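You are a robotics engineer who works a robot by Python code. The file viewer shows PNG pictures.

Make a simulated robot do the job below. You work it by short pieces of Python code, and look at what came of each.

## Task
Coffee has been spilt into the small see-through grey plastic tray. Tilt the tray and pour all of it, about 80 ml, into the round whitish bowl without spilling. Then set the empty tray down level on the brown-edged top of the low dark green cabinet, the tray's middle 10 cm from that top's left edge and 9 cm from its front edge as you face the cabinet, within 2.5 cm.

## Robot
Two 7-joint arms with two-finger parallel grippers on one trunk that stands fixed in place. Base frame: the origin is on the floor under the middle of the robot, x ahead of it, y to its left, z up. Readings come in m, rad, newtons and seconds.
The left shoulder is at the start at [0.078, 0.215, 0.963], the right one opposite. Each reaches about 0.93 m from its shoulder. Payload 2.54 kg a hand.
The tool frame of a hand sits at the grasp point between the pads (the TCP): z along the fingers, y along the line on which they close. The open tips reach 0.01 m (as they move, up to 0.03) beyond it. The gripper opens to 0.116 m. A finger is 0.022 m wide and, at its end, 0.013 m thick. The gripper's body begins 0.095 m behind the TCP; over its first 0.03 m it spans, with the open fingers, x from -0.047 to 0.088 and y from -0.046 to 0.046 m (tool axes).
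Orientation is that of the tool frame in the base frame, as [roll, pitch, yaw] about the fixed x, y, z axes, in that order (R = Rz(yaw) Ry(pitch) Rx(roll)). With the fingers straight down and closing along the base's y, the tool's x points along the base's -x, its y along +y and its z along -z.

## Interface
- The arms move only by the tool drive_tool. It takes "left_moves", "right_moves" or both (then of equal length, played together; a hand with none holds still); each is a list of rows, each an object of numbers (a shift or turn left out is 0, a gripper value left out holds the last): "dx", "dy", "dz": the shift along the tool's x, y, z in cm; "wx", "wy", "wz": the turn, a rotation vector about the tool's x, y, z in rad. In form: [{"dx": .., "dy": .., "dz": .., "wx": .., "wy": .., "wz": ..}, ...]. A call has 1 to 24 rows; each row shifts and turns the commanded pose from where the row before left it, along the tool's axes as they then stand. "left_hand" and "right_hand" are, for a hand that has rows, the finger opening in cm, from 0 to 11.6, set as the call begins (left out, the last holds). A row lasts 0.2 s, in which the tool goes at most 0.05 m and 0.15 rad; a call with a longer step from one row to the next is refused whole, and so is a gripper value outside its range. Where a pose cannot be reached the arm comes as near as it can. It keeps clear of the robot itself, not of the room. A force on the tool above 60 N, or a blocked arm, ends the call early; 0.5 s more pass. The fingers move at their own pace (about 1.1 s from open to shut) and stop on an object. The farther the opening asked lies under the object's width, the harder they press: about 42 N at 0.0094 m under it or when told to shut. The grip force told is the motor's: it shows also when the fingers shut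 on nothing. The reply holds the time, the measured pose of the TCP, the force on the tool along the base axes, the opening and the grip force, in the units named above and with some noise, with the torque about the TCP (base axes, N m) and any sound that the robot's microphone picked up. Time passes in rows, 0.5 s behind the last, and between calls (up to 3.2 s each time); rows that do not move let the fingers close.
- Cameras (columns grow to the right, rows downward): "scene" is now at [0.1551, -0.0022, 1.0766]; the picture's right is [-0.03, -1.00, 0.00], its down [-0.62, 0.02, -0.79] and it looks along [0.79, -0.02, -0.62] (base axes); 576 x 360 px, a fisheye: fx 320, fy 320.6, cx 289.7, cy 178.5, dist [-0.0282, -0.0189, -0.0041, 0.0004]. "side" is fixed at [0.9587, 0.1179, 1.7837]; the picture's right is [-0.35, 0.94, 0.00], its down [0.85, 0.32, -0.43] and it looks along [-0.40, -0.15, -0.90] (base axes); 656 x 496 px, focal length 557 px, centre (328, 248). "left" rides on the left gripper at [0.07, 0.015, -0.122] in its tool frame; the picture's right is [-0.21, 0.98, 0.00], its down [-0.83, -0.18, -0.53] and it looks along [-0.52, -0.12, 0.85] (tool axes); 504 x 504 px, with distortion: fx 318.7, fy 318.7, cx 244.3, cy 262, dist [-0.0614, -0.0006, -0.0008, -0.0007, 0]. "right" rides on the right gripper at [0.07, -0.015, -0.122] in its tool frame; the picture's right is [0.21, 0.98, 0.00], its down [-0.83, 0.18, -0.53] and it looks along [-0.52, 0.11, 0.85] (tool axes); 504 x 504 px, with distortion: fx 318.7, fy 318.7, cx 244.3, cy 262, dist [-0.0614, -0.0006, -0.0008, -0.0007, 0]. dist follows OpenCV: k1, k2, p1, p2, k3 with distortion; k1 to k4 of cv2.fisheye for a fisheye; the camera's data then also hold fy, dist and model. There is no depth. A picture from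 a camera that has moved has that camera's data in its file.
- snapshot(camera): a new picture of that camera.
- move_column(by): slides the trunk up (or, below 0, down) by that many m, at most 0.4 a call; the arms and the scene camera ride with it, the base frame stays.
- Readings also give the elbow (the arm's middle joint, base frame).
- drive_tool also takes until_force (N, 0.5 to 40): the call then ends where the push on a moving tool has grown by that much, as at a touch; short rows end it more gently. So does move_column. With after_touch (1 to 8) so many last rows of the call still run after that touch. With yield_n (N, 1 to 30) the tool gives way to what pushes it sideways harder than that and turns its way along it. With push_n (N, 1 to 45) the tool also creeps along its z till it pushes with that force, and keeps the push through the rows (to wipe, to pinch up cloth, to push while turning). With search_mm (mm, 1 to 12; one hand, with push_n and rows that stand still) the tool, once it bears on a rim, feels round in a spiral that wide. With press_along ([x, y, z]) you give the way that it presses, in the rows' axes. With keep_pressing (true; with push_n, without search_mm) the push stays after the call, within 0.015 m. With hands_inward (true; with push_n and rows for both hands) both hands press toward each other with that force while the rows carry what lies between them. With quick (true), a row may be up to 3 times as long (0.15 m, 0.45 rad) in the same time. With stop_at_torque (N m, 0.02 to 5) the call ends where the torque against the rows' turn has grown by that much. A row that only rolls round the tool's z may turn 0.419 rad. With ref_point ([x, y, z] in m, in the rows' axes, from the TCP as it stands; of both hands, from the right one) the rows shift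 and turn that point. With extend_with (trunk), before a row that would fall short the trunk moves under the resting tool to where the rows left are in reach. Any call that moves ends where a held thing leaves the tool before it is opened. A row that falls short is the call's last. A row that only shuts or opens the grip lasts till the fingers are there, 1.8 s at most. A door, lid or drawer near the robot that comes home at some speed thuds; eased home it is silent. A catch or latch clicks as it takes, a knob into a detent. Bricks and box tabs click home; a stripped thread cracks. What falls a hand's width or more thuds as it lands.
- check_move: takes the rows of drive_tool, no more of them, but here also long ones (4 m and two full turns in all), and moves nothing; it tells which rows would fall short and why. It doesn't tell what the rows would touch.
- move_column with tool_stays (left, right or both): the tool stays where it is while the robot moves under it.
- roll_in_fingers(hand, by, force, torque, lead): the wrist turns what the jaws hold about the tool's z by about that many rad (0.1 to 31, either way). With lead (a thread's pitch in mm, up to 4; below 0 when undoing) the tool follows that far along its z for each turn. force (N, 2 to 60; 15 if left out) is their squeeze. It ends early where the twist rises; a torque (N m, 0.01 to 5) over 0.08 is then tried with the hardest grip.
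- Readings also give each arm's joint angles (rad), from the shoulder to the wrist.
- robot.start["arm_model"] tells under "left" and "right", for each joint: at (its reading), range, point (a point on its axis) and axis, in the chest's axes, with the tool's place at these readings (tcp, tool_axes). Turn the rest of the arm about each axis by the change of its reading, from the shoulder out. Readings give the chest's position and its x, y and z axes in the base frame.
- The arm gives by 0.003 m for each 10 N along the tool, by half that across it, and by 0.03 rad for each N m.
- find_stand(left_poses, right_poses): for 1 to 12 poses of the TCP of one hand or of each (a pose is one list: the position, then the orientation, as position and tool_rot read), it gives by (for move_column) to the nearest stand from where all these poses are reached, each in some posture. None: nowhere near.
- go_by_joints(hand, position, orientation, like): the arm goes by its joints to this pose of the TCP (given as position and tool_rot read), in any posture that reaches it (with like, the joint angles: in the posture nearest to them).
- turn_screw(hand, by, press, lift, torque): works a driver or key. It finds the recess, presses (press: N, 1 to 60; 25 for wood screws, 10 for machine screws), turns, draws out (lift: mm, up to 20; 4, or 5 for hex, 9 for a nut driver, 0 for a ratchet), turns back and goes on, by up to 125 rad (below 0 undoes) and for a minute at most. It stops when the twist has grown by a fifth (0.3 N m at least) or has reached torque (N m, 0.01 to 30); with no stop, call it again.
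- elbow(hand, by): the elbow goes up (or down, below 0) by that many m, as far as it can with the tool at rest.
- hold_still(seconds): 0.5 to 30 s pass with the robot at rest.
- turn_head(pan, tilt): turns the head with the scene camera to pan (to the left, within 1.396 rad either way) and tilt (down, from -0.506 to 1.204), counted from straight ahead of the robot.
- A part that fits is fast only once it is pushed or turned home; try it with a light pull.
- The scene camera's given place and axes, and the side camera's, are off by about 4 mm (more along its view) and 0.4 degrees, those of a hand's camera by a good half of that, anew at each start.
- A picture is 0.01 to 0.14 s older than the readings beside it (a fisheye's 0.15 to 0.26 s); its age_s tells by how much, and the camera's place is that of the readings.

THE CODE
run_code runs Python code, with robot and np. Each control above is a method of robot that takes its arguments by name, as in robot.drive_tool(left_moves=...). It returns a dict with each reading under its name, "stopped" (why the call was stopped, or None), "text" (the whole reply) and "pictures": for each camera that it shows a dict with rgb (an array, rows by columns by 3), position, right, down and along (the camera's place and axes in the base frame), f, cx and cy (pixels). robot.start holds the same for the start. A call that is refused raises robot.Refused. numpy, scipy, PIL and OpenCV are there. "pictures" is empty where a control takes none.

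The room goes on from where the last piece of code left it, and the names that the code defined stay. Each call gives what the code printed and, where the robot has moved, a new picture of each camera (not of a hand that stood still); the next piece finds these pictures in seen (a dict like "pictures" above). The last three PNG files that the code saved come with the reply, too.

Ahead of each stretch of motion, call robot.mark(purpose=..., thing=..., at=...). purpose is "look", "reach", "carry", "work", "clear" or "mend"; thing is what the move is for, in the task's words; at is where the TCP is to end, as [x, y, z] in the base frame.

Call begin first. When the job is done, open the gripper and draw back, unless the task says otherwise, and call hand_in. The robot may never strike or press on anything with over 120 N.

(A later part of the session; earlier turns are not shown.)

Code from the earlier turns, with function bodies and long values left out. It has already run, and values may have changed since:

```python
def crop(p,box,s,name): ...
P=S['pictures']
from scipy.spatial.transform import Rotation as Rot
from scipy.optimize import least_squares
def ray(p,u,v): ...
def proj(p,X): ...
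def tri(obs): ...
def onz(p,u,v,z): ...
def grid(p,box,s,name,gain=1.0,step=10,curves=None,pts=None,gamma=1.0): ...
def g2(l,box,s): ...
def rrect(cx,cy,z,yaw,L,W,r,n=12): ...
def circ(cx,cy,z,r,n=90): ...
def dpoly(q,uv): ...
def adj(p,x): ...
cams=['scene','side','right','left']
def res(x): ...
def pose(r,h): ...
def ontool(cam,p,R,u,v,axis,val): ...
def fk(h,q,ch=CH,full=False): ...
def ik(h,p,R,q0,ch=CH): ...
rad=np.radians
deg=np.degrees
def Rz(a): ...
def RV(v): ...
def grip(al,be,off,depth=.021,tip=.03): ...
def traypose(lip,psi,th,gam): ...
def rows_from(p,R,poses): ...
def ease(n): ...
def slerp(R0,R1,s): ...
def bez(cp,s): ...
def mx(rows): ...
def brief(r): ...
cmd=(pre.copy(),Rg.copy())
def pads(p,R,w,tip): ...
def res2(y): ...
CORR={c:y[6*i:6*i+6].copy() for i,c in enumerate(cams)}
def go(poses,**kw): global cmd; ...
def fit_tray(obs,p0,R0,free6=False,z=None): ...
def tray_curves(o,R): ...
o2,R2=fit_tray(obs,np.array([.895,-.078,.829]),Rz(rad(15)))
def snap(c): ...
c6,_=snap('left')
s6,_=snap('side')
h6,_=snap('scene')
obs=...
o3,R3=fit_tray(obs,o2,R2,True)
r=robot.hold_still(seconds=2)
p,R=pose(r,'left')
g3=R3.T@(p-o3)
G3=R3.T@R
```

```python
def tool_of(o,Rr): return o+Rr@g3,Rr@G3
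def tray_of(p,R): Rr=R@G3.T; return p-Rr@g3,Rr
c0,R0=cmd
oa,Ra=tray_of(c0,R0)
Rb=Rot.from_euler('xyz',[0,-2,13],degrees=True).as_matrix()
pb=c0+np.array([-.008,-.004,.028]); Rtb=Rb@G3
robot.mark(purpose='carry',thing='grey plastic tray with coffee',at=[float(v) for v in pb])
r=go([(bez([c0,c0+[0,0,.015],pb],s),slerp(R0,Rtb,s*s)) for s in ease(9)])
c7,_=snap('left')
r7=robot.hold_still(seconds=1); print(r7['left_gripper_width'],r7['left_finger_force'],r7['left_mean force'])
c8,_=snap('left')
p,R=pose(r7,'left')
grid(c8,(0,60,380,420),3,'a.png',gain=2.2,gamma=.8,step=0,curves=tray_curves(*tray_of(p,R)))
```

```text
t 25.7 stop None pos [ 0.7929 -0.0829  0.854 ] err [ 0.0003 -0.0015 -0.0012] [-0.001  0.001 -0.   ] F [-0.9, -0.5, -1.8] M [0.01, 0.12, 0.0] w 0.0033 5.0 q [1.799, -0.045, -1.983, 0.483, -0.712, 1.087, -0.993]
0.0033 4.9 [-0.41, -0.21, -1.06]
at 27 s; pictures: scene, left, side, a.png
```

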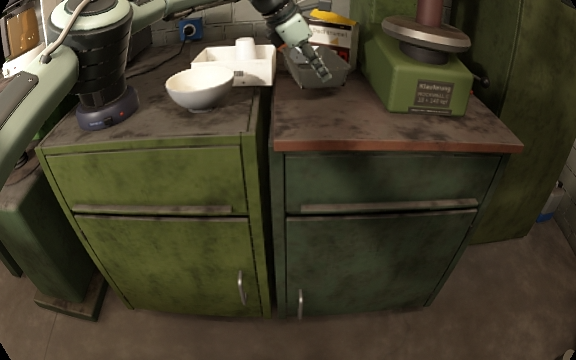

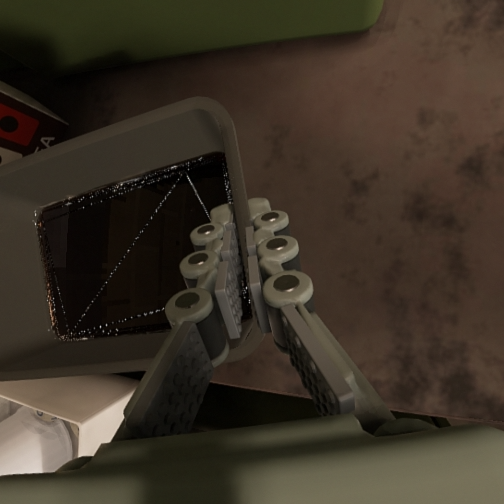

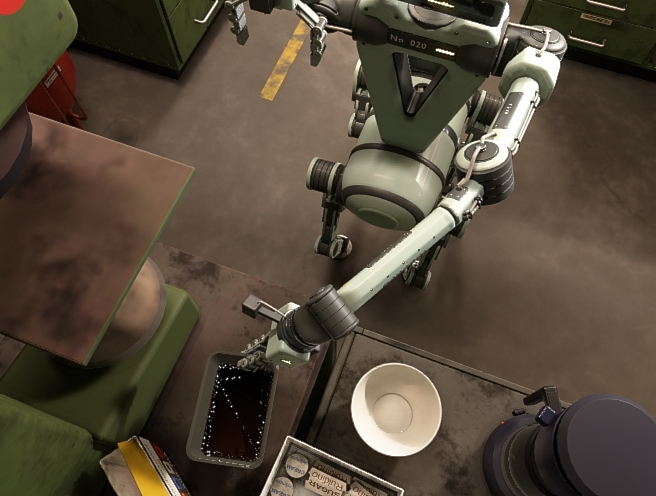

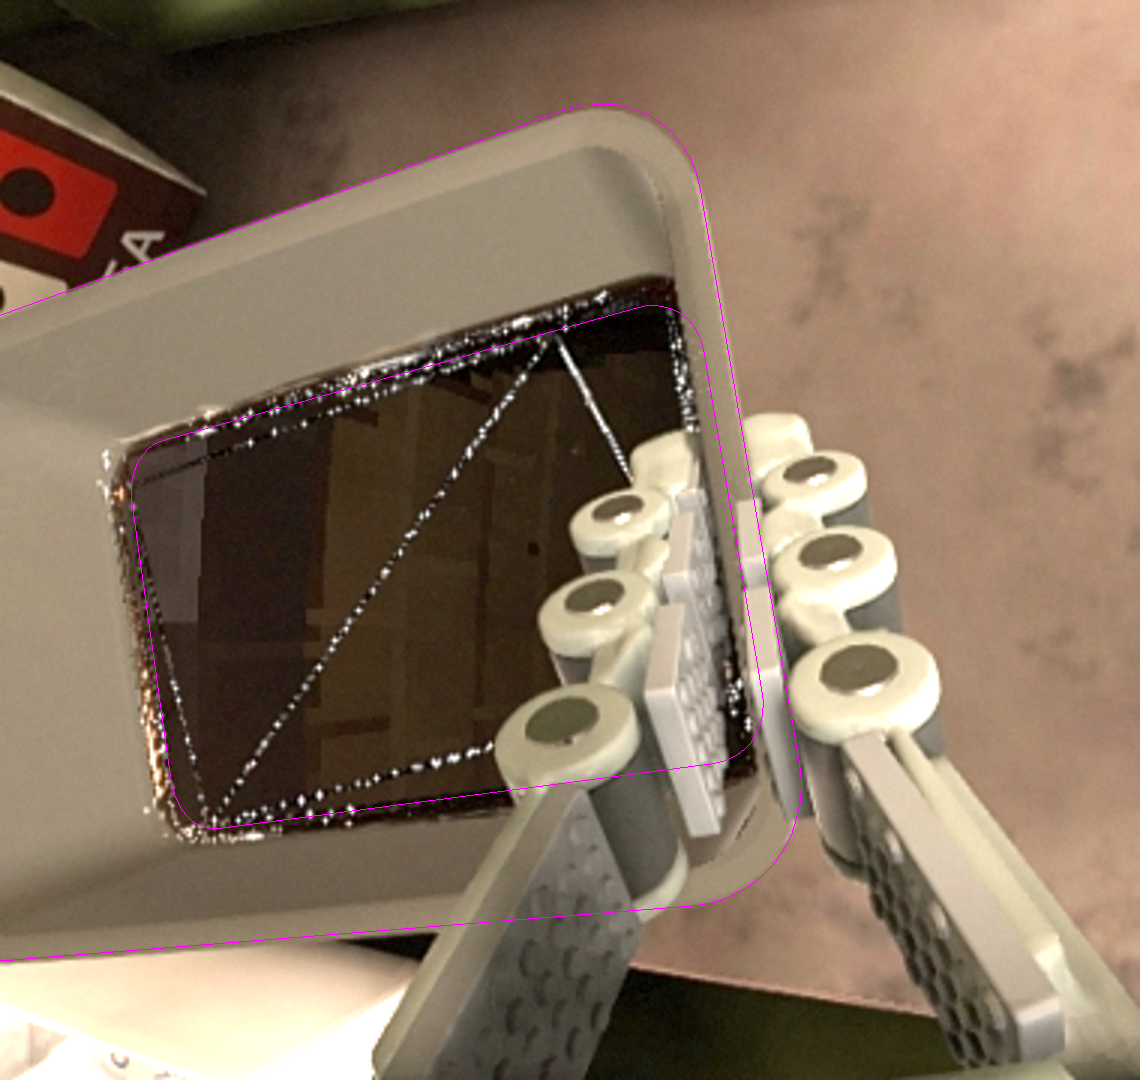

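```python
C={c:adj(P[c],CORR[c]) for c in cams}
lid_s=g2([(680,640),(700,540),(760,460),(850,405),(970,380),(1100,405),(1230,480),(700,790),(780,910),(860,990)],(440,330),6)
lid_h=g2([(208,58),(300,30)],(30,0),7)
def f(v):
    q=proj(C['side'],circ(*v)); q2=proj(C['scene'],circ(*v))
    return [dpoly(q,uv) for uv in lid_s]+[dpoly(q2,uv) for uv in lid_h]
s=least_squares(f,[.78,.41,1.05,.07],x_scale=.01); print('lid',s.x,np.abs(s.fun).max()); LID=s.x
# cavity: when does it overflow
xs,ys=np.meshgrid(np.linspace(-.085,.085,171),np.linspace(-.057,.057,115))
zs=np.linspace(-.047,0,48); cav=[]
for z in zs[:-1]+.0005:
    m=(abs(xs)<.083+z*.15)&(abs(ys)<.055+z*.15); cav.append(np.stack([xs[m],ys[m],np.full(m.sum(),z)],1))
cav=np.vstack(cav); LIP=np.array([.080,.052,0])
def vol(th,gam):
    o,Rr=traypose([0,0,0],0,rad(th),rad(gam)); return ((o+cav@Rr.T)[:,2]<0).sum()/1000
print([(t,round(vol(t,45))) for t in (20,25,28,30,33,36,40,45,50,55,60,70,80)])
surf=np.vstack([rrect(0,0,-.05*s,0,.179-(.008+.018*s if s else 0),.123-(.008+.018*s if s else 0),.012,6) for s in np.linspace(0,1,6)])
surf=np.vstack([surf[:-1]+(surf[1:]-surf[:-1])*t for t in np.linspace(0,1,25,endpoint=False)]+[np.stack([xs[::3,::3].ravel()*.88,ys[::3,::3].ravel()*.84,np.full(xs[::3,::3].size,-.05)],1)])
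BC=np.array([.780,.1695]); BZ=.848
def clr_bowl(W):
    rr=np.hypot(*(W[:,:2]-BC).T); d=np.hypot(rr-.073,W[:,2]-BZ)
    d=np.where((W[:,2]<BZ),np.abs(np.hypot(rr,W[:,2]-BZ)-.071),d); return d.min()
def clr_box(W,lo,hi): return np.linalg.norm(np.maximum(0,np.maximum(lo-W,W-hi)),axis=1).min()
hand=np.array([[a,b,c] for a in(-.06,0,.04) for b in(-.048,.048) for c in(-.095,-.13,-.17)]+[[a,b,c] for a in(.055,.09) for b in(-.01,.04) for c in(-.105,-.15)]+[[.055*np.cos(t),.055*np.sin(t),c] for t in np.linspace(0,6.28,12) for c in(-.19,-.235,-.28)])
def clr_mach(W):
    d=np.hypot(np.maximum(0,np.hypot(*(W[:,:2]-LID[:2]).T)-LID[3]-.01),np.maximum(0,W[:,2]-LID[2]-.03)).min()
    return min(d,clr_box(W,np.array([.682,.355,.8]),np.array([.73,.395,.945])),clr_box(W,np.array([.73,.33,1.0]),np.array([.77,.37,1.04])))
qn=np.array(r7['left_joint angles']); CHn=np.array(r7['chest position'])
for gam,psi in [(45,40),(45,46),(45,52)]:
    print('gam,psi',gam,psi); q=qn.copy(); pd=np.array([np.cos(rad(gam+psi)),np.sin(rad(gam+psi))])
    for th in (0,12,25,35,45,60,75,90,105):
        for z in np.arange(.85,.93,.002):
            o,Rr=traypose([*(BC-pd*.012),z],rad(psi),rad(th),rad(gam))
            W=o+surf@Rr.T
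            if clr_bowl(W)>.010 and clr_bowl(W+[0,0,.01])>.01: break
        pp,RR=tool_of(o,Rr); q,e1,e2=ik('left',pp,RR,q,CHn); J=fk('left',q,CHn,True)[2]
        print(th,round(z,3),pp.round(3),q.round(2),round(e1,1),'wr',J[5][0].round(2),'mach',clr_mach(pp+hand@RR.T).round(3),'bowl',clr_bowl(pp+hand@RR.T).round(3),'carton',clr_box(W,np.array([.883,.01,.78]),np.array([1.04,.22,.85])).round(3))
```

```text
lid [0.7797 0.4144 1.0742 0.0676] 1.5399972692736739
[(20, 226), (25, 145), (28, 113), (30, 95), (33, 74), (36, 59), (40, 43), (45, 30), (50, 20), (55, 14), (60, 9), (70, 3), (80, 1)]
gam,psi 45 40
0 0.908 [0.679 0.023 0.905] [ 2.4   0.3  -2.44  1.53 -0.74  0.61 -0.18] 0.0 wr [0.57 0.11 1.1 ] mach 0.213 bowl 0.129 carton 0.046
12 0.9 [0.679 0.025 0.927] [ 2.34  0.45 -2.33  1.54 -0.68  0.59 -0.23] 0.0 wr [0.58 0.15 1.1 ] mach 0.192 bowl 0.127 carton 0.049
25 0.89 [0.68  0.035 0.948] [ 2.24  0.61 -2.19  1.55 -0.6   0.56 -0.32] 0.0 wr [0.58 0.19 1.09] mach 0.155 bowl 0.121 carton 0.053
35 0.882 [0.681 0.047 0.962] [ 2.13  0.73 -2.06  1.56 -0.53  0.55 -0.39] 0.0 wr [0.58 0.23 1.08] mach 0.131 bowl 0.115 carton 0.058
45 0.876 [0.682 0.063 0.975] [ 2.    0.82 -1.92  1.55 -0.43  0.56 -0.49] 0.0 wr [0.59 0.26 1.06] mach 0.106 bowl 0.109 carton 0.063
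60 0.866 [0.685 0.092 0.988] [ 1.77  0.92 -1.68  1.54 -0.23  0.57 -0.67] 0.0 wr [0.59 0.3  1.02] mach 0.075 bowl 0.098 carton 0.069
75 0.854 [0.688 0.126 0.991] [ 1.51  0.98 -1.45  1.51  0.02  0.63 -0.87] 0.0 wr [0.59 0.34 0.97] mach 0.041 bowl 0.085 carton 0.067
90 0.85 [0.691 0.162 0.993] [ 1.27  0.98 -1.25  1.46  0.25  0.71 -1.02] 0.0 wr [0.6  0.36 0.92] mach 0.02 bowl 0.078 carton 0.064
105 0.85 [0.694 0.199 0.989] [ 1.08  0.95 -1.09  1.41  0.46  0.81 -1.13] 0.0 wr [0.6  0.38 0.87] mach 0.002 bowl 0.073 carton 0.062
gam,psi 45 46
0 0.908 [0.695 0.013 0.905] [ 2.42  0.2  -2.5   1.48 -0.68  0.59 -0.08] 0.0 wr [0.58 0.08 1.1 ] mach 0.226 bowl 0.129 carton 0.037
12 0.9 [0.695 0.016 0.927] [ 2.38  0.35 -2.41  1.51 -0.65  0.52 -0.12] 0.0 wr [0.58 0.13 1.1 ] mach 0.206 bowl 0.127 carton 0.039
25 0.89 [0.695 0.025 0.948] [ 2.3   0.53 -2.29  1.55 -0.6   0.46 -0.19] 0.0 wr [0.58 0.17 1.09] mach 0.17 bowl 0.121 carton 0.044
35 0.882 [0.694 0.037 0.962] [ 2.21  0.66 -2.16  1.58 -0.56  0.43 -0.26] 0.0 wr [0.58 0.21 1.08] mach 0.147 bowl 0.115 carton 0.049
45 0.876 [0.694 0.053 0.975] [ 2.07  0.78 -2.01  1.6  -0.49  0.41 -0.35] 0.0 wr [0.58 0.24 1.06] mach 0.123 bowl 0.109 carton 0.055
60 0.866 [0.694 0.082 0.988] [ 1.79  0.92 -1.71  1.61 -0.32  0.41 -0.56] 0.0 wr [0.58 0.28 1.02] mach 0.094 bowl 0.098 carton 0.063
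75 0.854 [0.693 0.116 0.991] [ 1.44  0.98 -1.36  1.6  -0.08  0.44 -0.81] 0.0 wr [0.58 0.32 0.97] mach 0.061 bowl 0.085 carton 0.065
90 0.85 [0.692 0.153 0.993] [ 1.13  0.97 -1.06  1.57  0.16  0.52 -1.02] 0.0 wr [0.58 0.34 0.92] mach 0.039 bowl 0.078 carton 0.063
105 0.85 [0.692 0.19  0.989] [ 0.9   0.91 -0.84  1.53  0.36  0.63 -1.16] 0.0 wr [0.58 0.36 0.87] mach 0.01 bowl 0.073 carton 0.062
gam,psi 45 52
0 0.908 [0.712 0.005 0.905] [ 2.42  0.11 -2.55  1.41 -0.66  0.59  0.03] 0.0 wr [0.59 0.06 1.1 ] mach 0.239 bowl 0.129 carton 0.028
12 0.9 [0.711 0.008 0.927] [ 2.4   0.26 -2.47  1.47 -0.64  0.48  0.01] 0.0 wr [0.59 0.1  1.1 ] mach 0.218 bowl 0.127 carton 0.031
25 0.89 [0.71  0.017 0.948] [ 2.35  0.44 -2.37  1.54 -0.62  0.38 -0.03] 0.0 wr [0.58 0.15 1.09] mach 0.185 bowl 0.121 carton 0.037
35 0.882 [0.709 0.029 0.962] [ 2.27  0.58 -2.27  1.59 -0.6   0.31 -0.09] 0.0 wr [0.58 0.18 1.08] mach 0.163 bowl 0.115 carton 0.042
45 0.876 [0.707 0.045 0.975] [ 2.15  0.73 -2.11  1.62 -0.57  0.27 -0.17] 0.0 wr [0.57 0.22 1.06] mach 0.14 bowl 0.109 carton 0.049
60 0.866 [0.703 0.074 0.988] [ 1.84  0.9  -1.76  1.66 -0.47  0.25 -0.36] 0.0 wr [0.57 0.26 1.02] mach 0.113 bowl 0.098 carton 0.057
75 0.854 [0.699 0.108 0.991] [ 1.37  0.97 -1.27  1.68 -0.29  0.27 -0.64] 0.0 wr [0.56 0.3  0.97] mach 0.082 bowl 0.085 carton 0.063
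90 0.85 [0.695 0.144 0.993] [ 0.96  0.92 -0.83  1.66 -0.11  0.34 -0.86] 0.0 wr [0.56 0.32 0.92] mach 0.058 bowl 0.078 carton 0.063
105 0.85 [0.69  0.181 0.989] [ 0.69  0.78 -0.52  1.63  0.02  0.44 -1.  ] 0.0 wr [0.56 0.33 0.87] mach 0.03 bowl 0.073 carton 0.063
at 27 s; pictures: none, as the robot has not moved
```

```python
from scipy.interpolate import PchipInterpolator as PI
GAM=43
zf=PI([0,12,25,35,45,60,75,90,120],[.915,.906,.894,.886,.880,.871,.865,.863,.863])
psf=PI([0,12,45,75,105,120],[44,44,45,51,59,62])
off=PI([0,45,80,120],[.015,.015,.008,.004])
def pour(th):
    psi=float(psf(th)); pd=np.array([np.cos(rad(GAM+psi)),np.sin(rad(GAM+psi))])
    return traypose([*(BC-pd*off(th)),zf(th)],rad(psi),rad(th),rad(GAM))
CLO,CHI=np.array([.883,.01,.78]),np.array([1.04,.22,.85])
def report(poses,q,every=1):
    for i,(pp,RR) in enumerate(poses):
        o,Rr=tray_of(pp,RR); W=o+surf@Rr.T; H=pp+hand@RR.T
        q,e1,e2=ik('left',pp,RR,q,CHn)
        if i%every==0 or i==len(poses)-1: print(i,pp.round(3),q.round(2),round(e1,1),'tilt',round(deg(np.arccos(Rr[2,2]))),'bowl',clr_bowl(W).round(3),'carton',clr_box(W,CLO,CHI).round(3),'mach',clr_mach(H).round(3),'zmin',W[:,2].min().round(3))
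    return q
c0,R0=cmd; oa,Ra=tray_of(c0,R0)
TH0=14
pe,Re=tool_of(*pour(TH0))
carry=[]
for s in ease(23):
    pp=bez([c0,c0+[-.035,-.003,.05],[.705,-.035,.935],pe],s)
    k=s**1.5; psi=13+(float(psf(TH0))-13)*k
    th=TH0*np.clip((s-.45)/.55,0,1)**1.5
    Rr=traypose([0,0,0],rad(psi),rad(th),rad(GAM))[1]@RV([0,rad(-2)*(1-min(1,s*2)),0])
    carry.append((pp,Rr@G3))
q=report(carry,qn,2); print(mx(rows_from(*cmd,carry)))
pp_=[tool_of(*pour(t)) for t in (20,30,40,50,60,70,80,90,100,110)]
report(pp_,q)
print(robot.check_move(left_moves=rows_from(*cmd,carry[1::2]+carry[-1:]+pp_))['text'])
```

```text
0 [ 0.792 -0.081  0.856] [ 1.8  -0.04 -1.97  0.48 -0.73  1.09 -0.99] 0.0 tilt 2 bowl 0.126 carton 0.015 mach 0.222 zmin 0.809
2 [ 0.788 -0.081  0.861] [ 1.81 -0.02 -1.95  0.52 -0.76  1.09 -0.96] 0.0 tilt 2 bowl 0.126 carton 0.016 mach 0.222 zmin 0.814
4 [ 0.78  -0.08   0.871] [ 1.84  0.02 -1.93  0.62 -0.79  1.07 -0.89] 0.0 tilt 2 bowl 0.124 carton 0.015 mach 0.224 zmin 0.824
6 [ 0.769 -0.077  0.884] [ 1.89  0.07 -1.93  0.74 -0.83  1.04 -0.79] 0.0 tilt 1 bowl 0.119 carton 0.009 mach 0.227 zmin 0.837
8 [ 0.754 -0.069  0.898] [ 1.94  0.14 -1.93  0.88 -0.87  1.01 -0.66] 0.0 tilt 1 bowl 0.108 carton 0.003 mach 0.23 zmin 0.851
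10 [ 0.738 -0.057  0.911] [ 2.    0.21 -1.95  1.02 -0.91  0.97 -0.52] 0.0 tilt 0 bowl 0.085 carton 0.014 mach 0.234 zmin 0.864
12 [ 0.722 -0.041  0.922] [ 2.05  0.29 -1.96  1.16 -0.95  0.93 -0.37] 0.0 tilt 2 bowl 0.057 carton 0.023 mach 0.228 zmin 0.87
14 [ 0.709 -0.024  0.929] [ 2.08  0.37 -1.96  1.28 -0.99  0.88 -0.23] 0.0 tilt 5 bowl 0.031 carton 0.028 mach 0.216 zmin 0.87
16 [ 0.699 -0.007  0.934] [ 2.11  0.44 -1.97  1.38 -1.03  0.84 -0.1 ] 0.0 tilt 8 bowl 0.019 carton 0.036 mach 0.208 zmin 0.867
18 [0.693 0.006 0.936] [ 2.12  0.5  -1.97  1.46 -1.08  0.8   0.01] 0.0 tilt 11 bowl 0.018 carton 0.042 mach 0.204 zmin 0.863
20 [0.69  0.014 0.937] [ 2.12  0.54 -1.96  1.5  -1.12  0.77  0.08] 0.0 tilt 13 bowl 0.017 carton 0.045 mach 0.201 zmin 0.859
22 [0.689 0.017 0.937] [ 2.11  0.56 -1.95  1.51 -1.15  0.77  0.11] 0.0 tilt 14 bowl 0.017 carton 0.046 mach 0.199 zmin 0.858
(np.float64(1.2387954468699092), np.float64(0.05088241753046523))
0 [0.689 0.021 0.946] [ 2.07  0.61 -1.89  1.53 -1.11  0.73  0.09] 0.0 tilt 20 bowl 0.015 carton 0.048 mach 0.182 zmin 0.854
1 [0.691 0.031 0.96 ] [ 1.99  0.7  -1.8   1.54 -1.03  0.67  0.03] 0.0 tilt 30 bowl 0.013 carton 0.052 mach 0.154 zmin 0.85
2 [0.692 0.044 0.975] [ 1.89  0.78 -1.69  1.56 -0.93  0.61 -0.04] 0.0 tilt 40 bowl 0.013 carton 0.056 mach 0.13 zmin 0.85
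3 [0.694 0.061 0.987] [ 1.76  0.85 -1.57  1.57 -0.82  0.56 -0.13] 0.0 tilt 50 bowl 0.012 carton 0.061 mach 0.11 zmin 0.851
4 [0.698 0.081 0.996] [ 1.61  0.91 -1.43  1.59 -0.7   0.49 -0.22] 0.0 tilt 60 bowl 0.013 carton 0.064 mach 0.096 zmin 0.853
5 [0.7   0.103 1.003] [ 1.43  0.94 -1.26  1.61 -0.58  0.42 -0.33] 0.0 tilt 70 bowl 0.016 carton 0.068 mach 0.08 zmin 0.857
6 [0.701 0.126 1.007] [ 1.21  0.95 -1.03  1.64 -0.45  0.36 -0.46] 0.0 tilt 80 bowl 0.021 carton 0.07 mach 0.067 zmin 0.856
7 [0.699 0.149 1.009] [ 0.96  0.9  -0.76  1.67 -0.36  0.32 -0.59] 0.0 tilt 90 bowl 0.028 carton 0.07 mach 0.056 zmin 0.855
8 [0.695 0.171 1.007] [ 0.73  0.79 -0.51  1.7  -0.31  0.3  -0.7 ] 0.0 tilt 100 bowl 0.037 carton 0.071 mach 0.053 zmin 0.855
9 [0.69  0.192 1.001] [ 0.57  0.64 -0.31  1.71 -0.28  0.32 -0.8 ] 0.0 tilt 110 bowl 0.046 carton 0.071 mach 0.043 zmin 0.855
every row is in reach
at 27 s; pictures: scene, side
```

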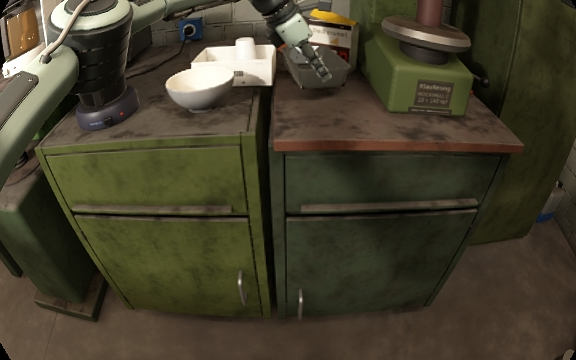

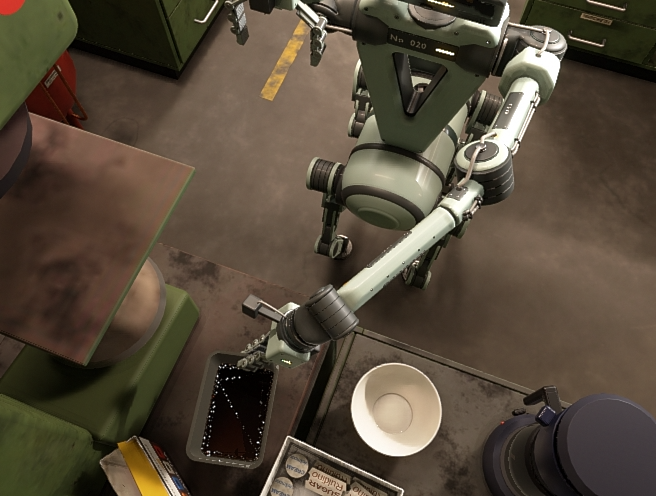

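```python
carry=[]
for s in ease(24):
    pp=bez([c0,c0+[-.04,-.008,.065],[.695,-.07,.945],pe],s)
    k=np.clip((s-.2)/.8,0,1)**1.5; psi=13+(float(psf(TH0))-13)*k
    th=TH0*np.clip((s-.5)/.5,0,1)**1.5
    Rr=traypose([0,0,0],rad(psi),rad(th),rad(GAM))[1]@RV([0,rad(-2)*(1-min(1,s*2)),0])
    carry.append((pp,Rr@G3))
q=report(carry,qn,2)
def minclr(poses):
    m=[]
    for pp,RR in poses:
        o,Rr=tray_of(pp,RR); W=o+surf@Rr.T; m.append([clr_bowl(W),clr_box(W,CLO,CHI)])
    return np.min(m,0)
m=minclr(carry); print(m)
ck=robot.check_move(left_moves=rows_from(*cmd,carry))['text']; print(ck)
if m.min()>.0135 and ck.startswith('every'):
    robot.mark(purpose='carry',thing='grey plastic tray with coffee, to the bowl',at=[float(v) for v in pe])
    r=go(carry)
```

```text
0 [ 0.792 -0.081  0.856] [ 1.8  -0.04 -1.97  0.48 -0.73  1.1  -0.99] 0.0 tilt 2 bowl 0.127 carton 0.015 mach 0.222 zmin 0.809
2 [ 0.788 -0.082  0.862] [ 1.81 -0.03 -1.95  0.52 -0.76  1.09 -0.96] 0.0 tilt 2 bowl 0.127 carton 0.018 mach 0.223 zmin 0.815
4 [ 0.78  -0.083  0.874] [ 1.84  0.   -1.92  0.59 -0.78  1.09 -0.92] 0.0 tilt 2 bowl 0.128 carton 0.021 mach 0.225 zmin 0.827
6 [ 0.768 -0.083  0.889] [ 1.87  0.05 -1.9   0.68 -0.81  1.09 -0.87] 0.0 tilt 1 bowl 0.13 carton 0.023 mach 0.229 zmin 0.842
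8 [ 0.753 -0.08   0.904] [ 1.92  0.1  -1.9   0.8  -0.84  1.07 -0.77] 0.0 tilt 1 bowl 0.126 carton 0.019 mach 0.234 zmin 0.857
10 [ 0.736 -0.073  0.918] [ 1.97  0.16 -1.9   0.94 -0.89  1.03 -0.63] 0.0 tilt 0 bowl 0.111 carton 0.023 mach 0.242 zmin 0.871
12 [ 0.72  -0.061  0.928] [ 2.03  0.23 -1.92  1.09 -0.93  0.99 -0.47] 0.0 tilt 1 bowl 0.088 carton 0.035 mach 0.246 zmin 0.879
14 [ 0.707 -0.045  0.935] [ 2.07  0.31 -1.93  1.22 -0.97  0.93 -0.31] 0.0 tilt 3 bowl 0.06 carton 0.04 mach 0.234 zmin 0.88
16 [ 0.698 -0.027  0.938] [ 2.09  0.39 -1.94  1.33 -1.02  0.88 -0.16] 0.0 tilt 7 bowl 0.033 carton 0.04 mach 0.222 zmin 0.875
18 [ 0.692 -0.008  0.938] [ 2.11  0.46 -1.95  1.42 -1.06  0.83 -0.04] 0.0 tilt 10 bowl 0.021 carton 0.043 mach 0.212 zmin 0.868
20 [0.69  0.007 0.938] [ 2.12  0.52 -1.95  1.48 -1.11  0.79  0.05] 0.0 tilt 12 bowl 0.018 carton 0.045 mach 0.205 zmin 0.862
22 [0.689 0.016 0.937] [ 2.11  0.55 -1.94  1.51 -1.15  0.78  0.11] 0.0 tilt 14 bowl 0.017 carton 0.046 mach 0.2 zmin 0.858
23 [0.689 0.017 0.937] [ 2.1   0.56 -1.93  1.51 -1.16  0.78  0.12] 0.0 tilt 14 bowl 0.017 carton 0.046 mach 0.199 zmin 0.858
[0.0167 0.0155]
every row is in reach
t 32.0 stop None pos [0.6876 0.0162 0.9373] err [-0.0015 -0.0007  0.0004] [ 0.001  0.006 -0.   ] F [-0.3, -0.6, -1.3] M [-0.08, 0.13, 0.0] w 0.0033 4.9 q [2.307, 0.452, -2.265, 1.52, -0.789, 0.597, -0.07]
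at 32 s; pictures: scene, left, side
```

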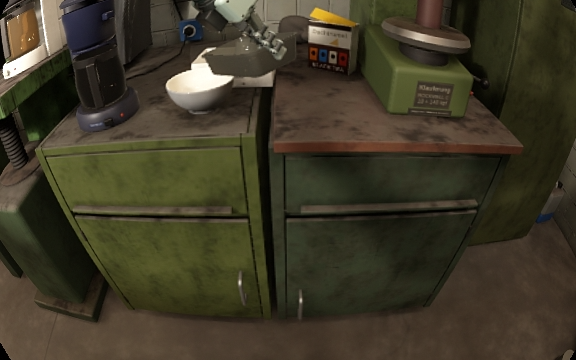

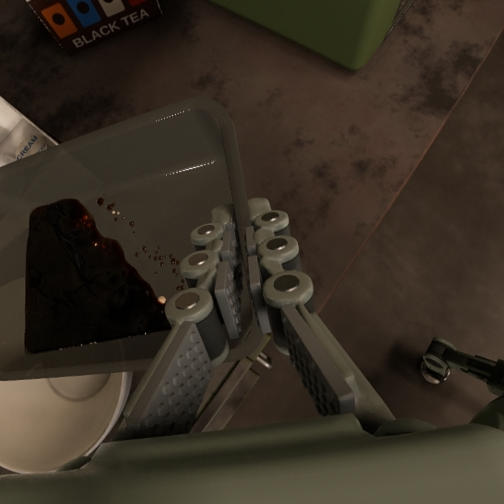

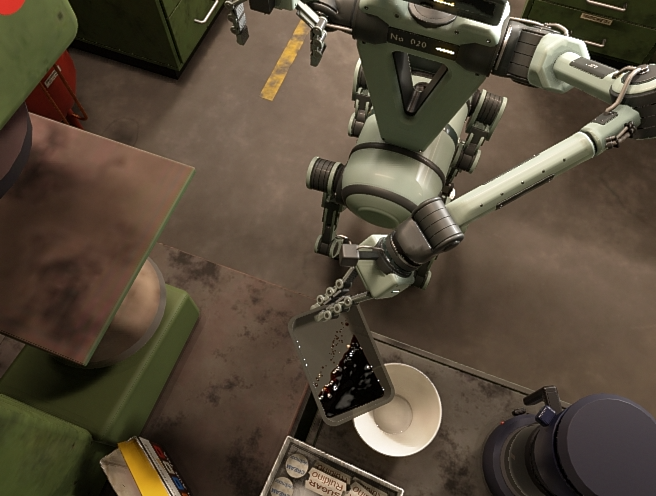

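```python
def views(r,boxes=None):
    p,R=pose(r,'left'); o,Rr=tray_of(p,R); cv=tray_curves(o,Rr)+[circ(*BC,.8465,.0745)]
    a,_=snap('left'); b,_=snap('side'); c,_=snap('scene')
    grid(a,(0,60,380,504),3,'a.png',gain=2.0,gamma=.8,step=0,curves=cv)
    grid(b,(270,270,500,480),5,'b.png',gain=1.3,gamma=.85,step=0,curves=cv[:1]+cv[2:],pts=[o+Rr@LIP])
    grid(c,(130,0,320,130),7,'c.png',gain=1.3,gamma=.85,step=0,curves=cv,pts=[o+Rr@LIP])
    print('lip',o+Rr@LIP); return a,b,c
V9=views(r)
```

```text
lip [0.7776 0.1538 0.9043]
at 35 s; pictures: a.png, b.png, c.png
```

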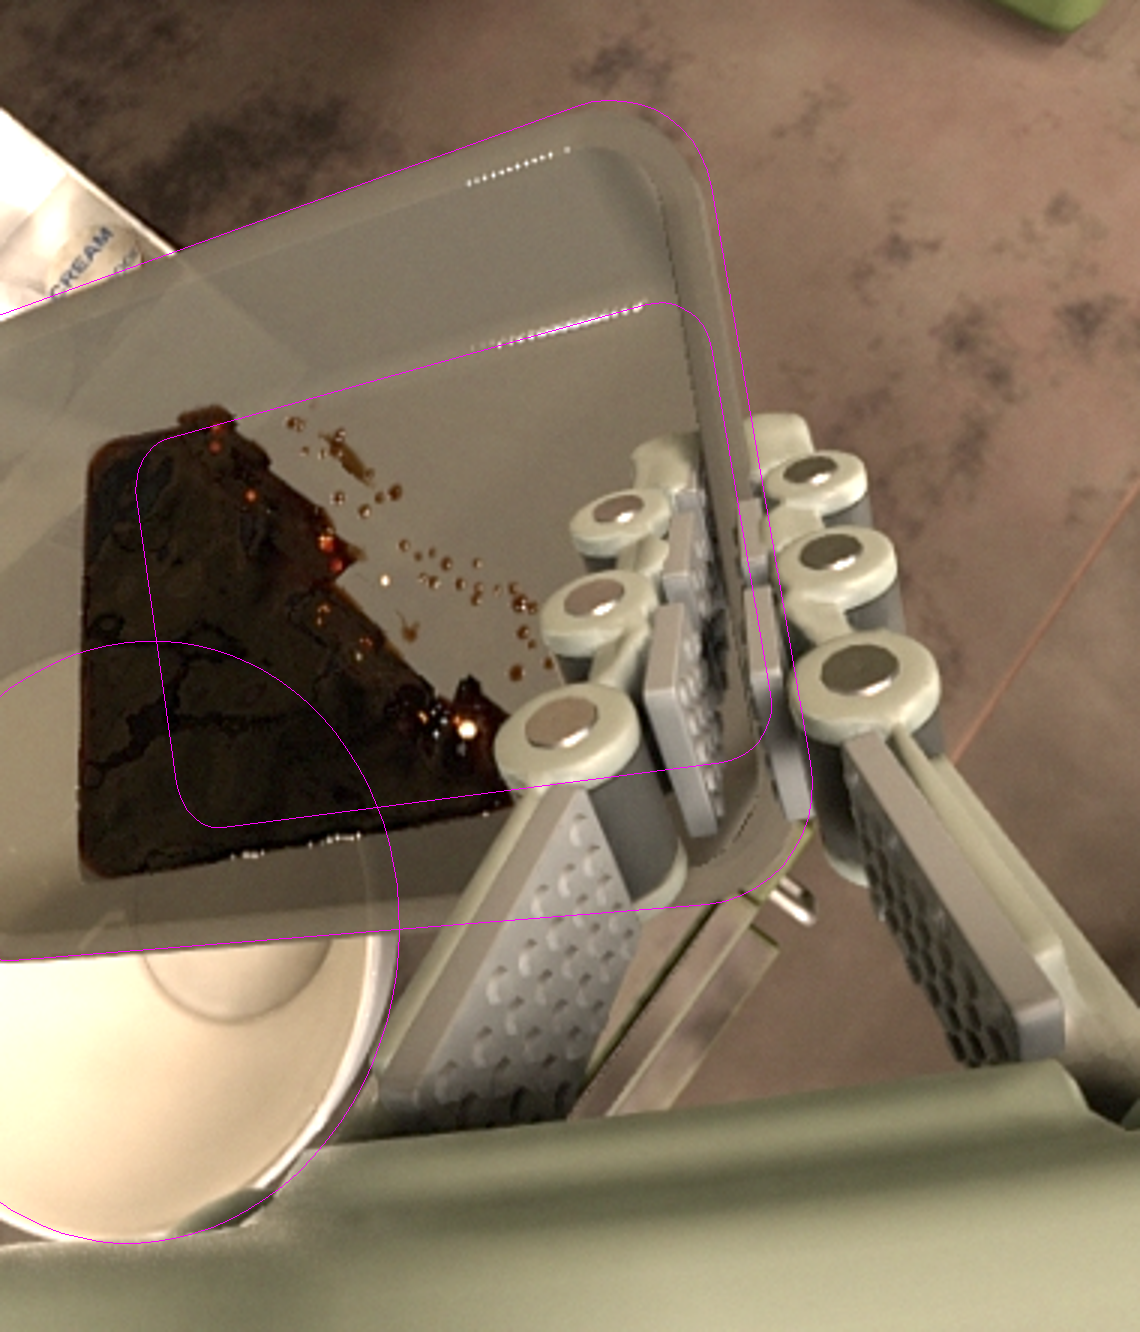

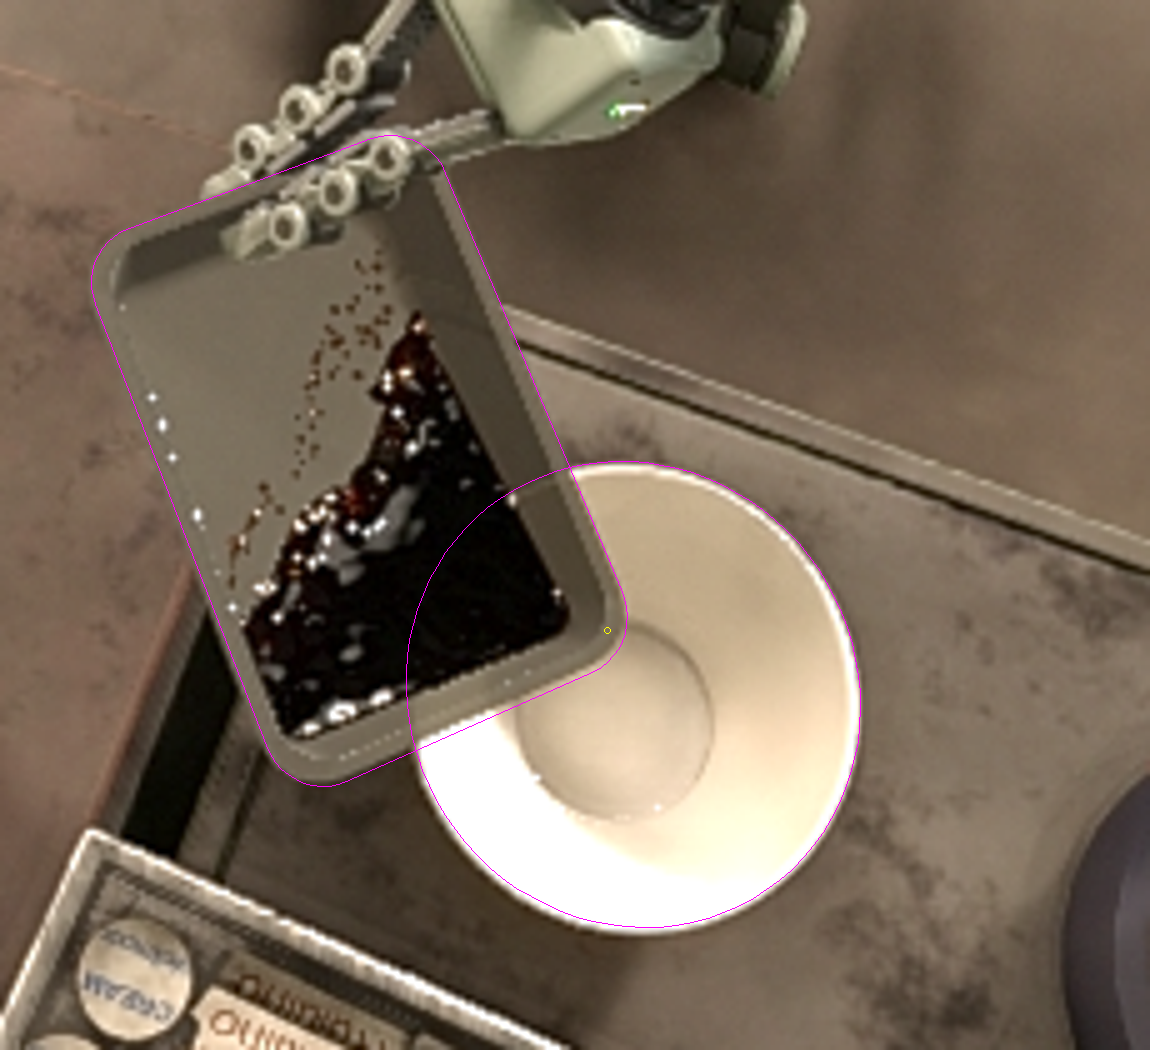

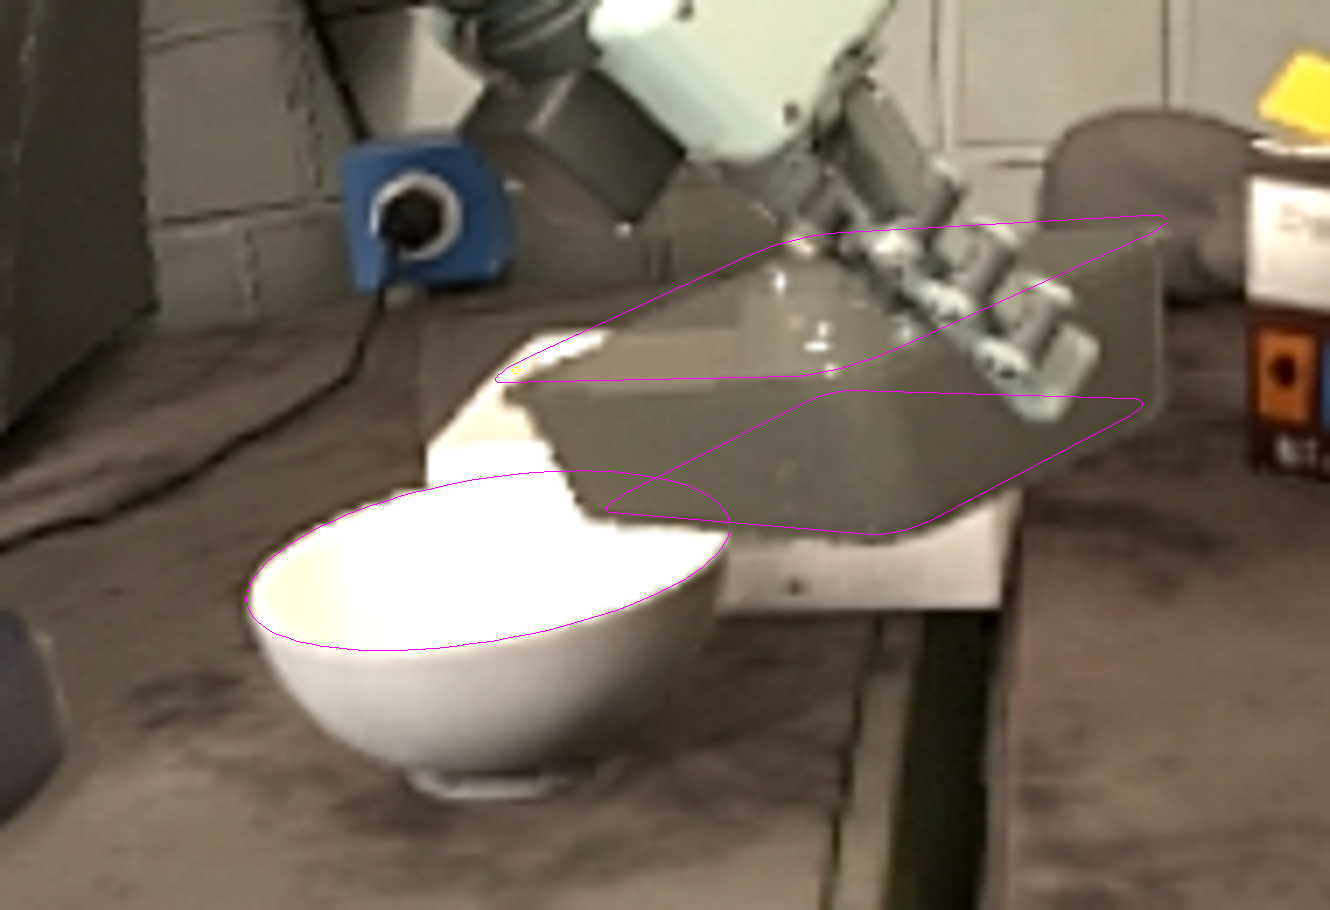

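```python
BC0=BC.copy()
def pourc(th):
    o,Rr=pour(th); k=np.clip((th-TH0)/12,0,1)
    return tool_of(o+np.array([.002,.003,.003])*k,Rr)
sched=PI([0,2,9,22,24],[14,15.5,28,41,42])
poses=[pourc(float(sched(i))) for i in range(1,25)]
robot.mark(purpose='work',thing='pour the coffee into the bowl',at=[float(v) for v in pourc(105)[0]])
r=go(poses)
V10=views(r)
```

```text
t 40.6 stop None pos [0.6948 0.0518 0.9811] err [0.0003 0.0013 0.0008] [-0.002  0.001 -0.003] F [-0.3, -0.1, -0.5] M [-0.08, 0.06, 0.04] w 0.0033 4.7 q [2.049, 0.764, -1.951, 1.546, -0.579, 0.511, -0.284]
lip [0.782  0.1584 0.8853]
at 41 s; pictures: scene, left, side, a.png, b.png, c.png
```

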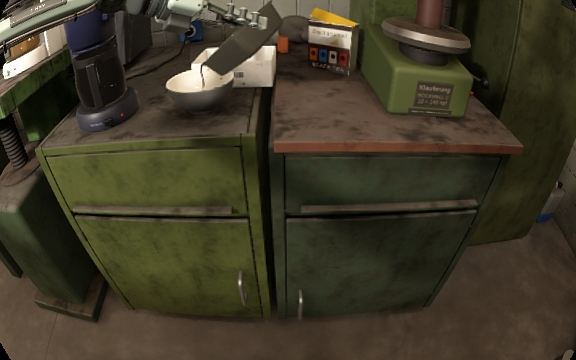

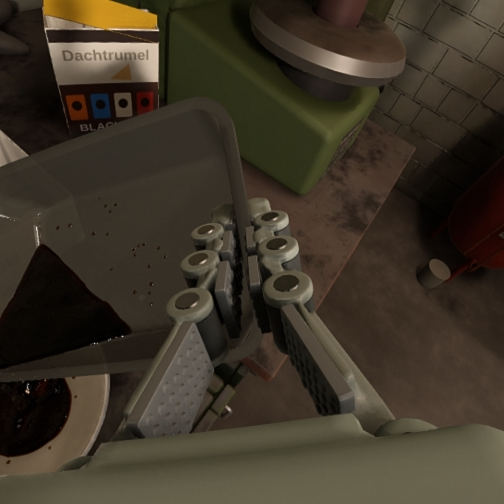

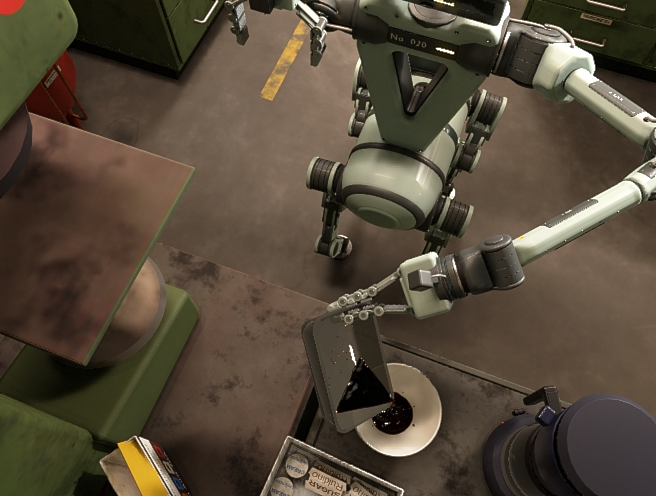

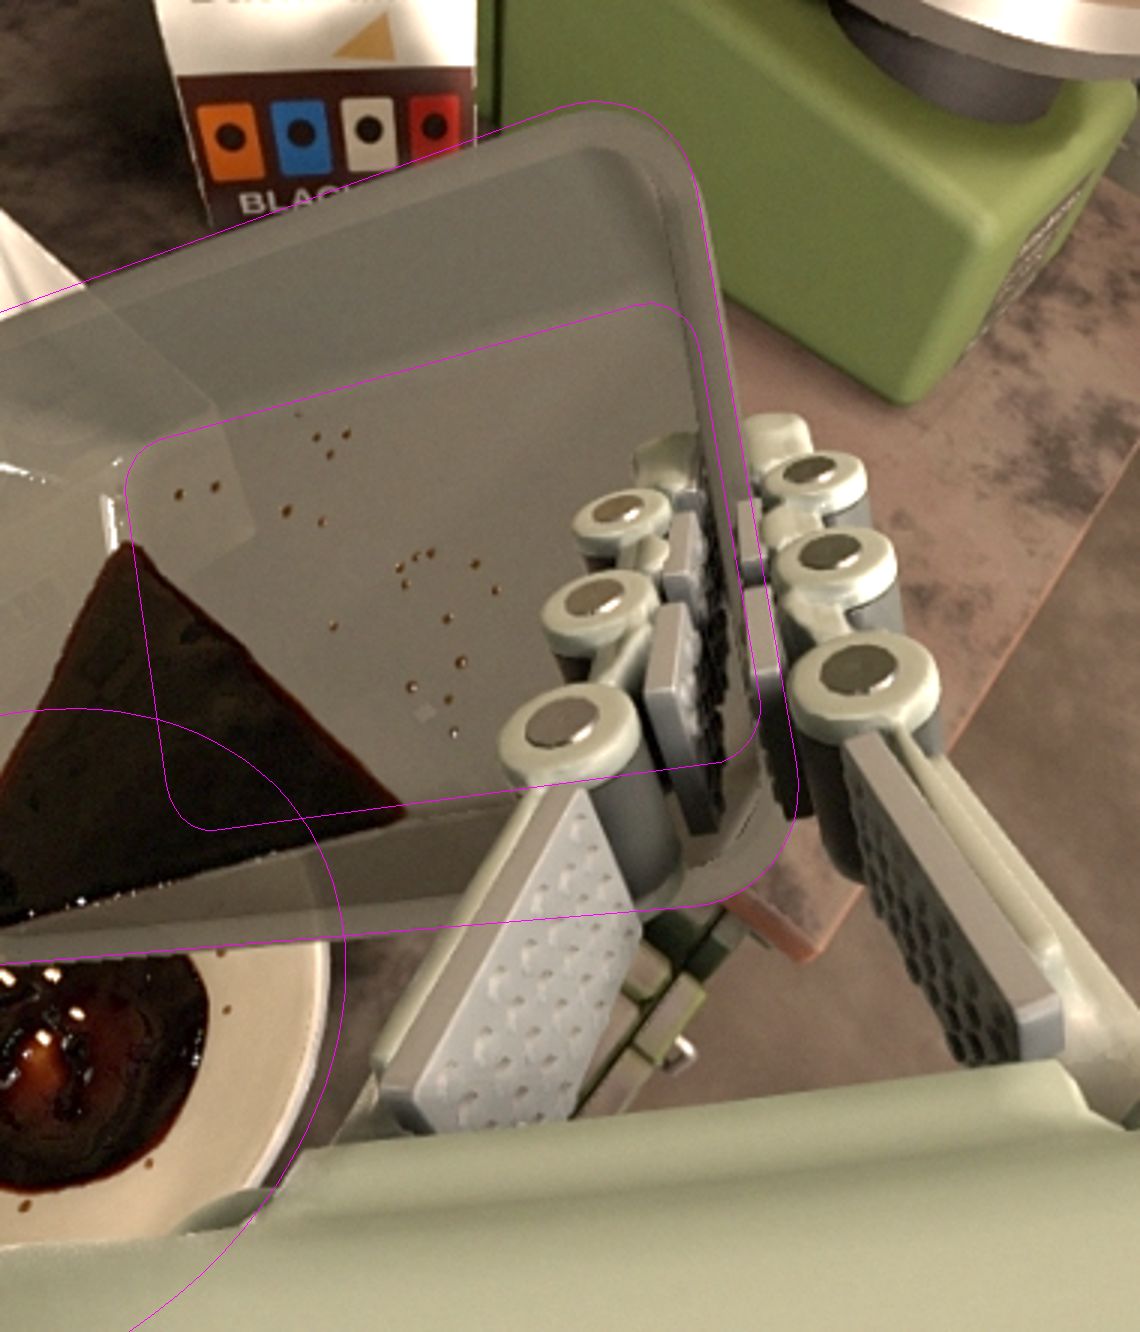

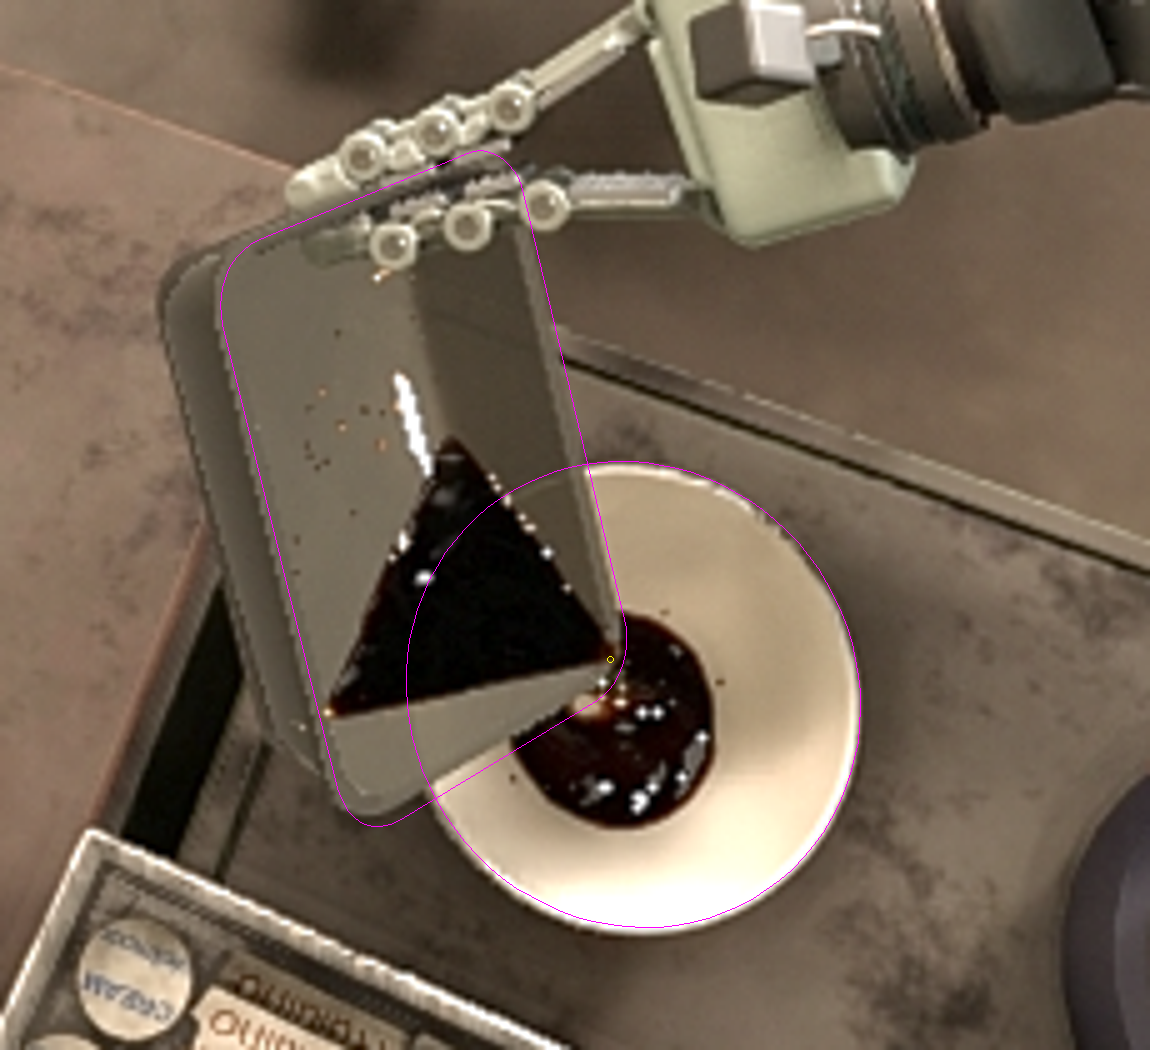

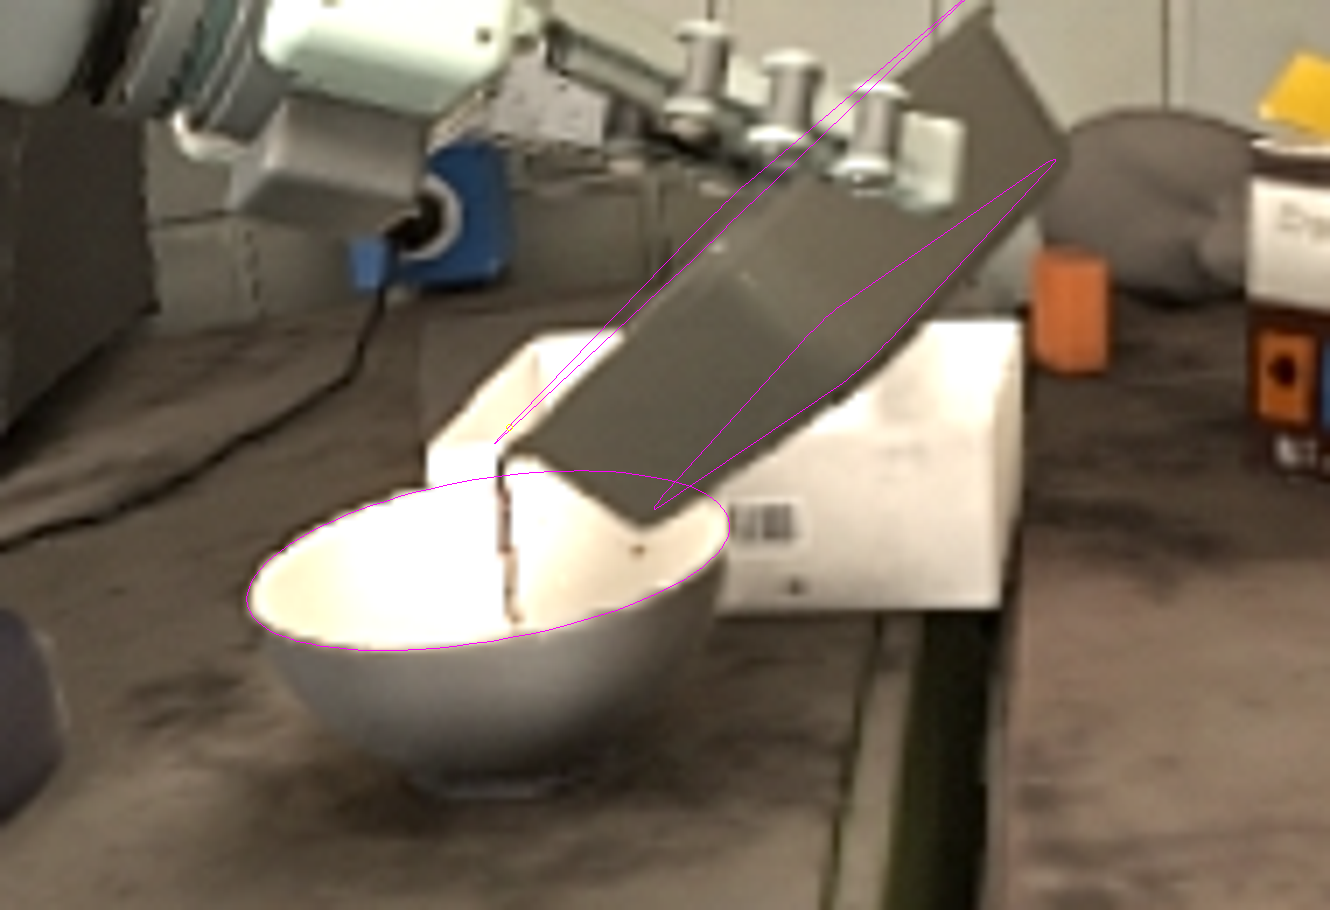

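```python
sched=PI([0,2,12,24],[42,43.2,54,74])
r=go([pourc(float(sched(i))) for i in range(1,25)])
mid=snap('side')[0]; grid(mid,(270,230,600,480),3,'d.png',gain=1.2,gamma=.9,step=0)
if r['stopped'] is None and r['left_finger_force']>3:
    sched=PI([0,2,11,14],[74,77.5,101,104])
    r=go([pourc(float(sched(i))) for i in range(1,15)])
    r=robot.hold_still(seconds=2); print(r['left_mean force'],r['left_finger_force'])
V11=views(r)
```

```text
t 49.7 stop None pos [0.7032 0.114  1.0073] err [ 0.0004 -0.0012 -0.0003] [ 0.001  0.004 -0.006] F [0.5, 0.3, -1.1] M [0.01, 0.1, -0.03] w 0.0033 4.4 q [1.508, 0.976, -1.396, 1.607, -0.197, 0.374, -0.637]
t 53.4 stop None pos [0.6966 0.1803 1.0076] err [ 0.0013 -0.0022 -0.0005] [ 0.     0.005 -0.003] F [0.2, -0.7, -0.3] M [0.01, 0.02, 0.04] w 0.0033 5.0 q [0.749, 0.84, -0.597, 1.691, 0.195, 0.302, -1.141]
[-0.04, -0.06, -0.52] 5.1
lip [0.7836 0.1652 0.8652]
at 55 s; pictures: scene, left, side, a.png, b.png, c.png
```

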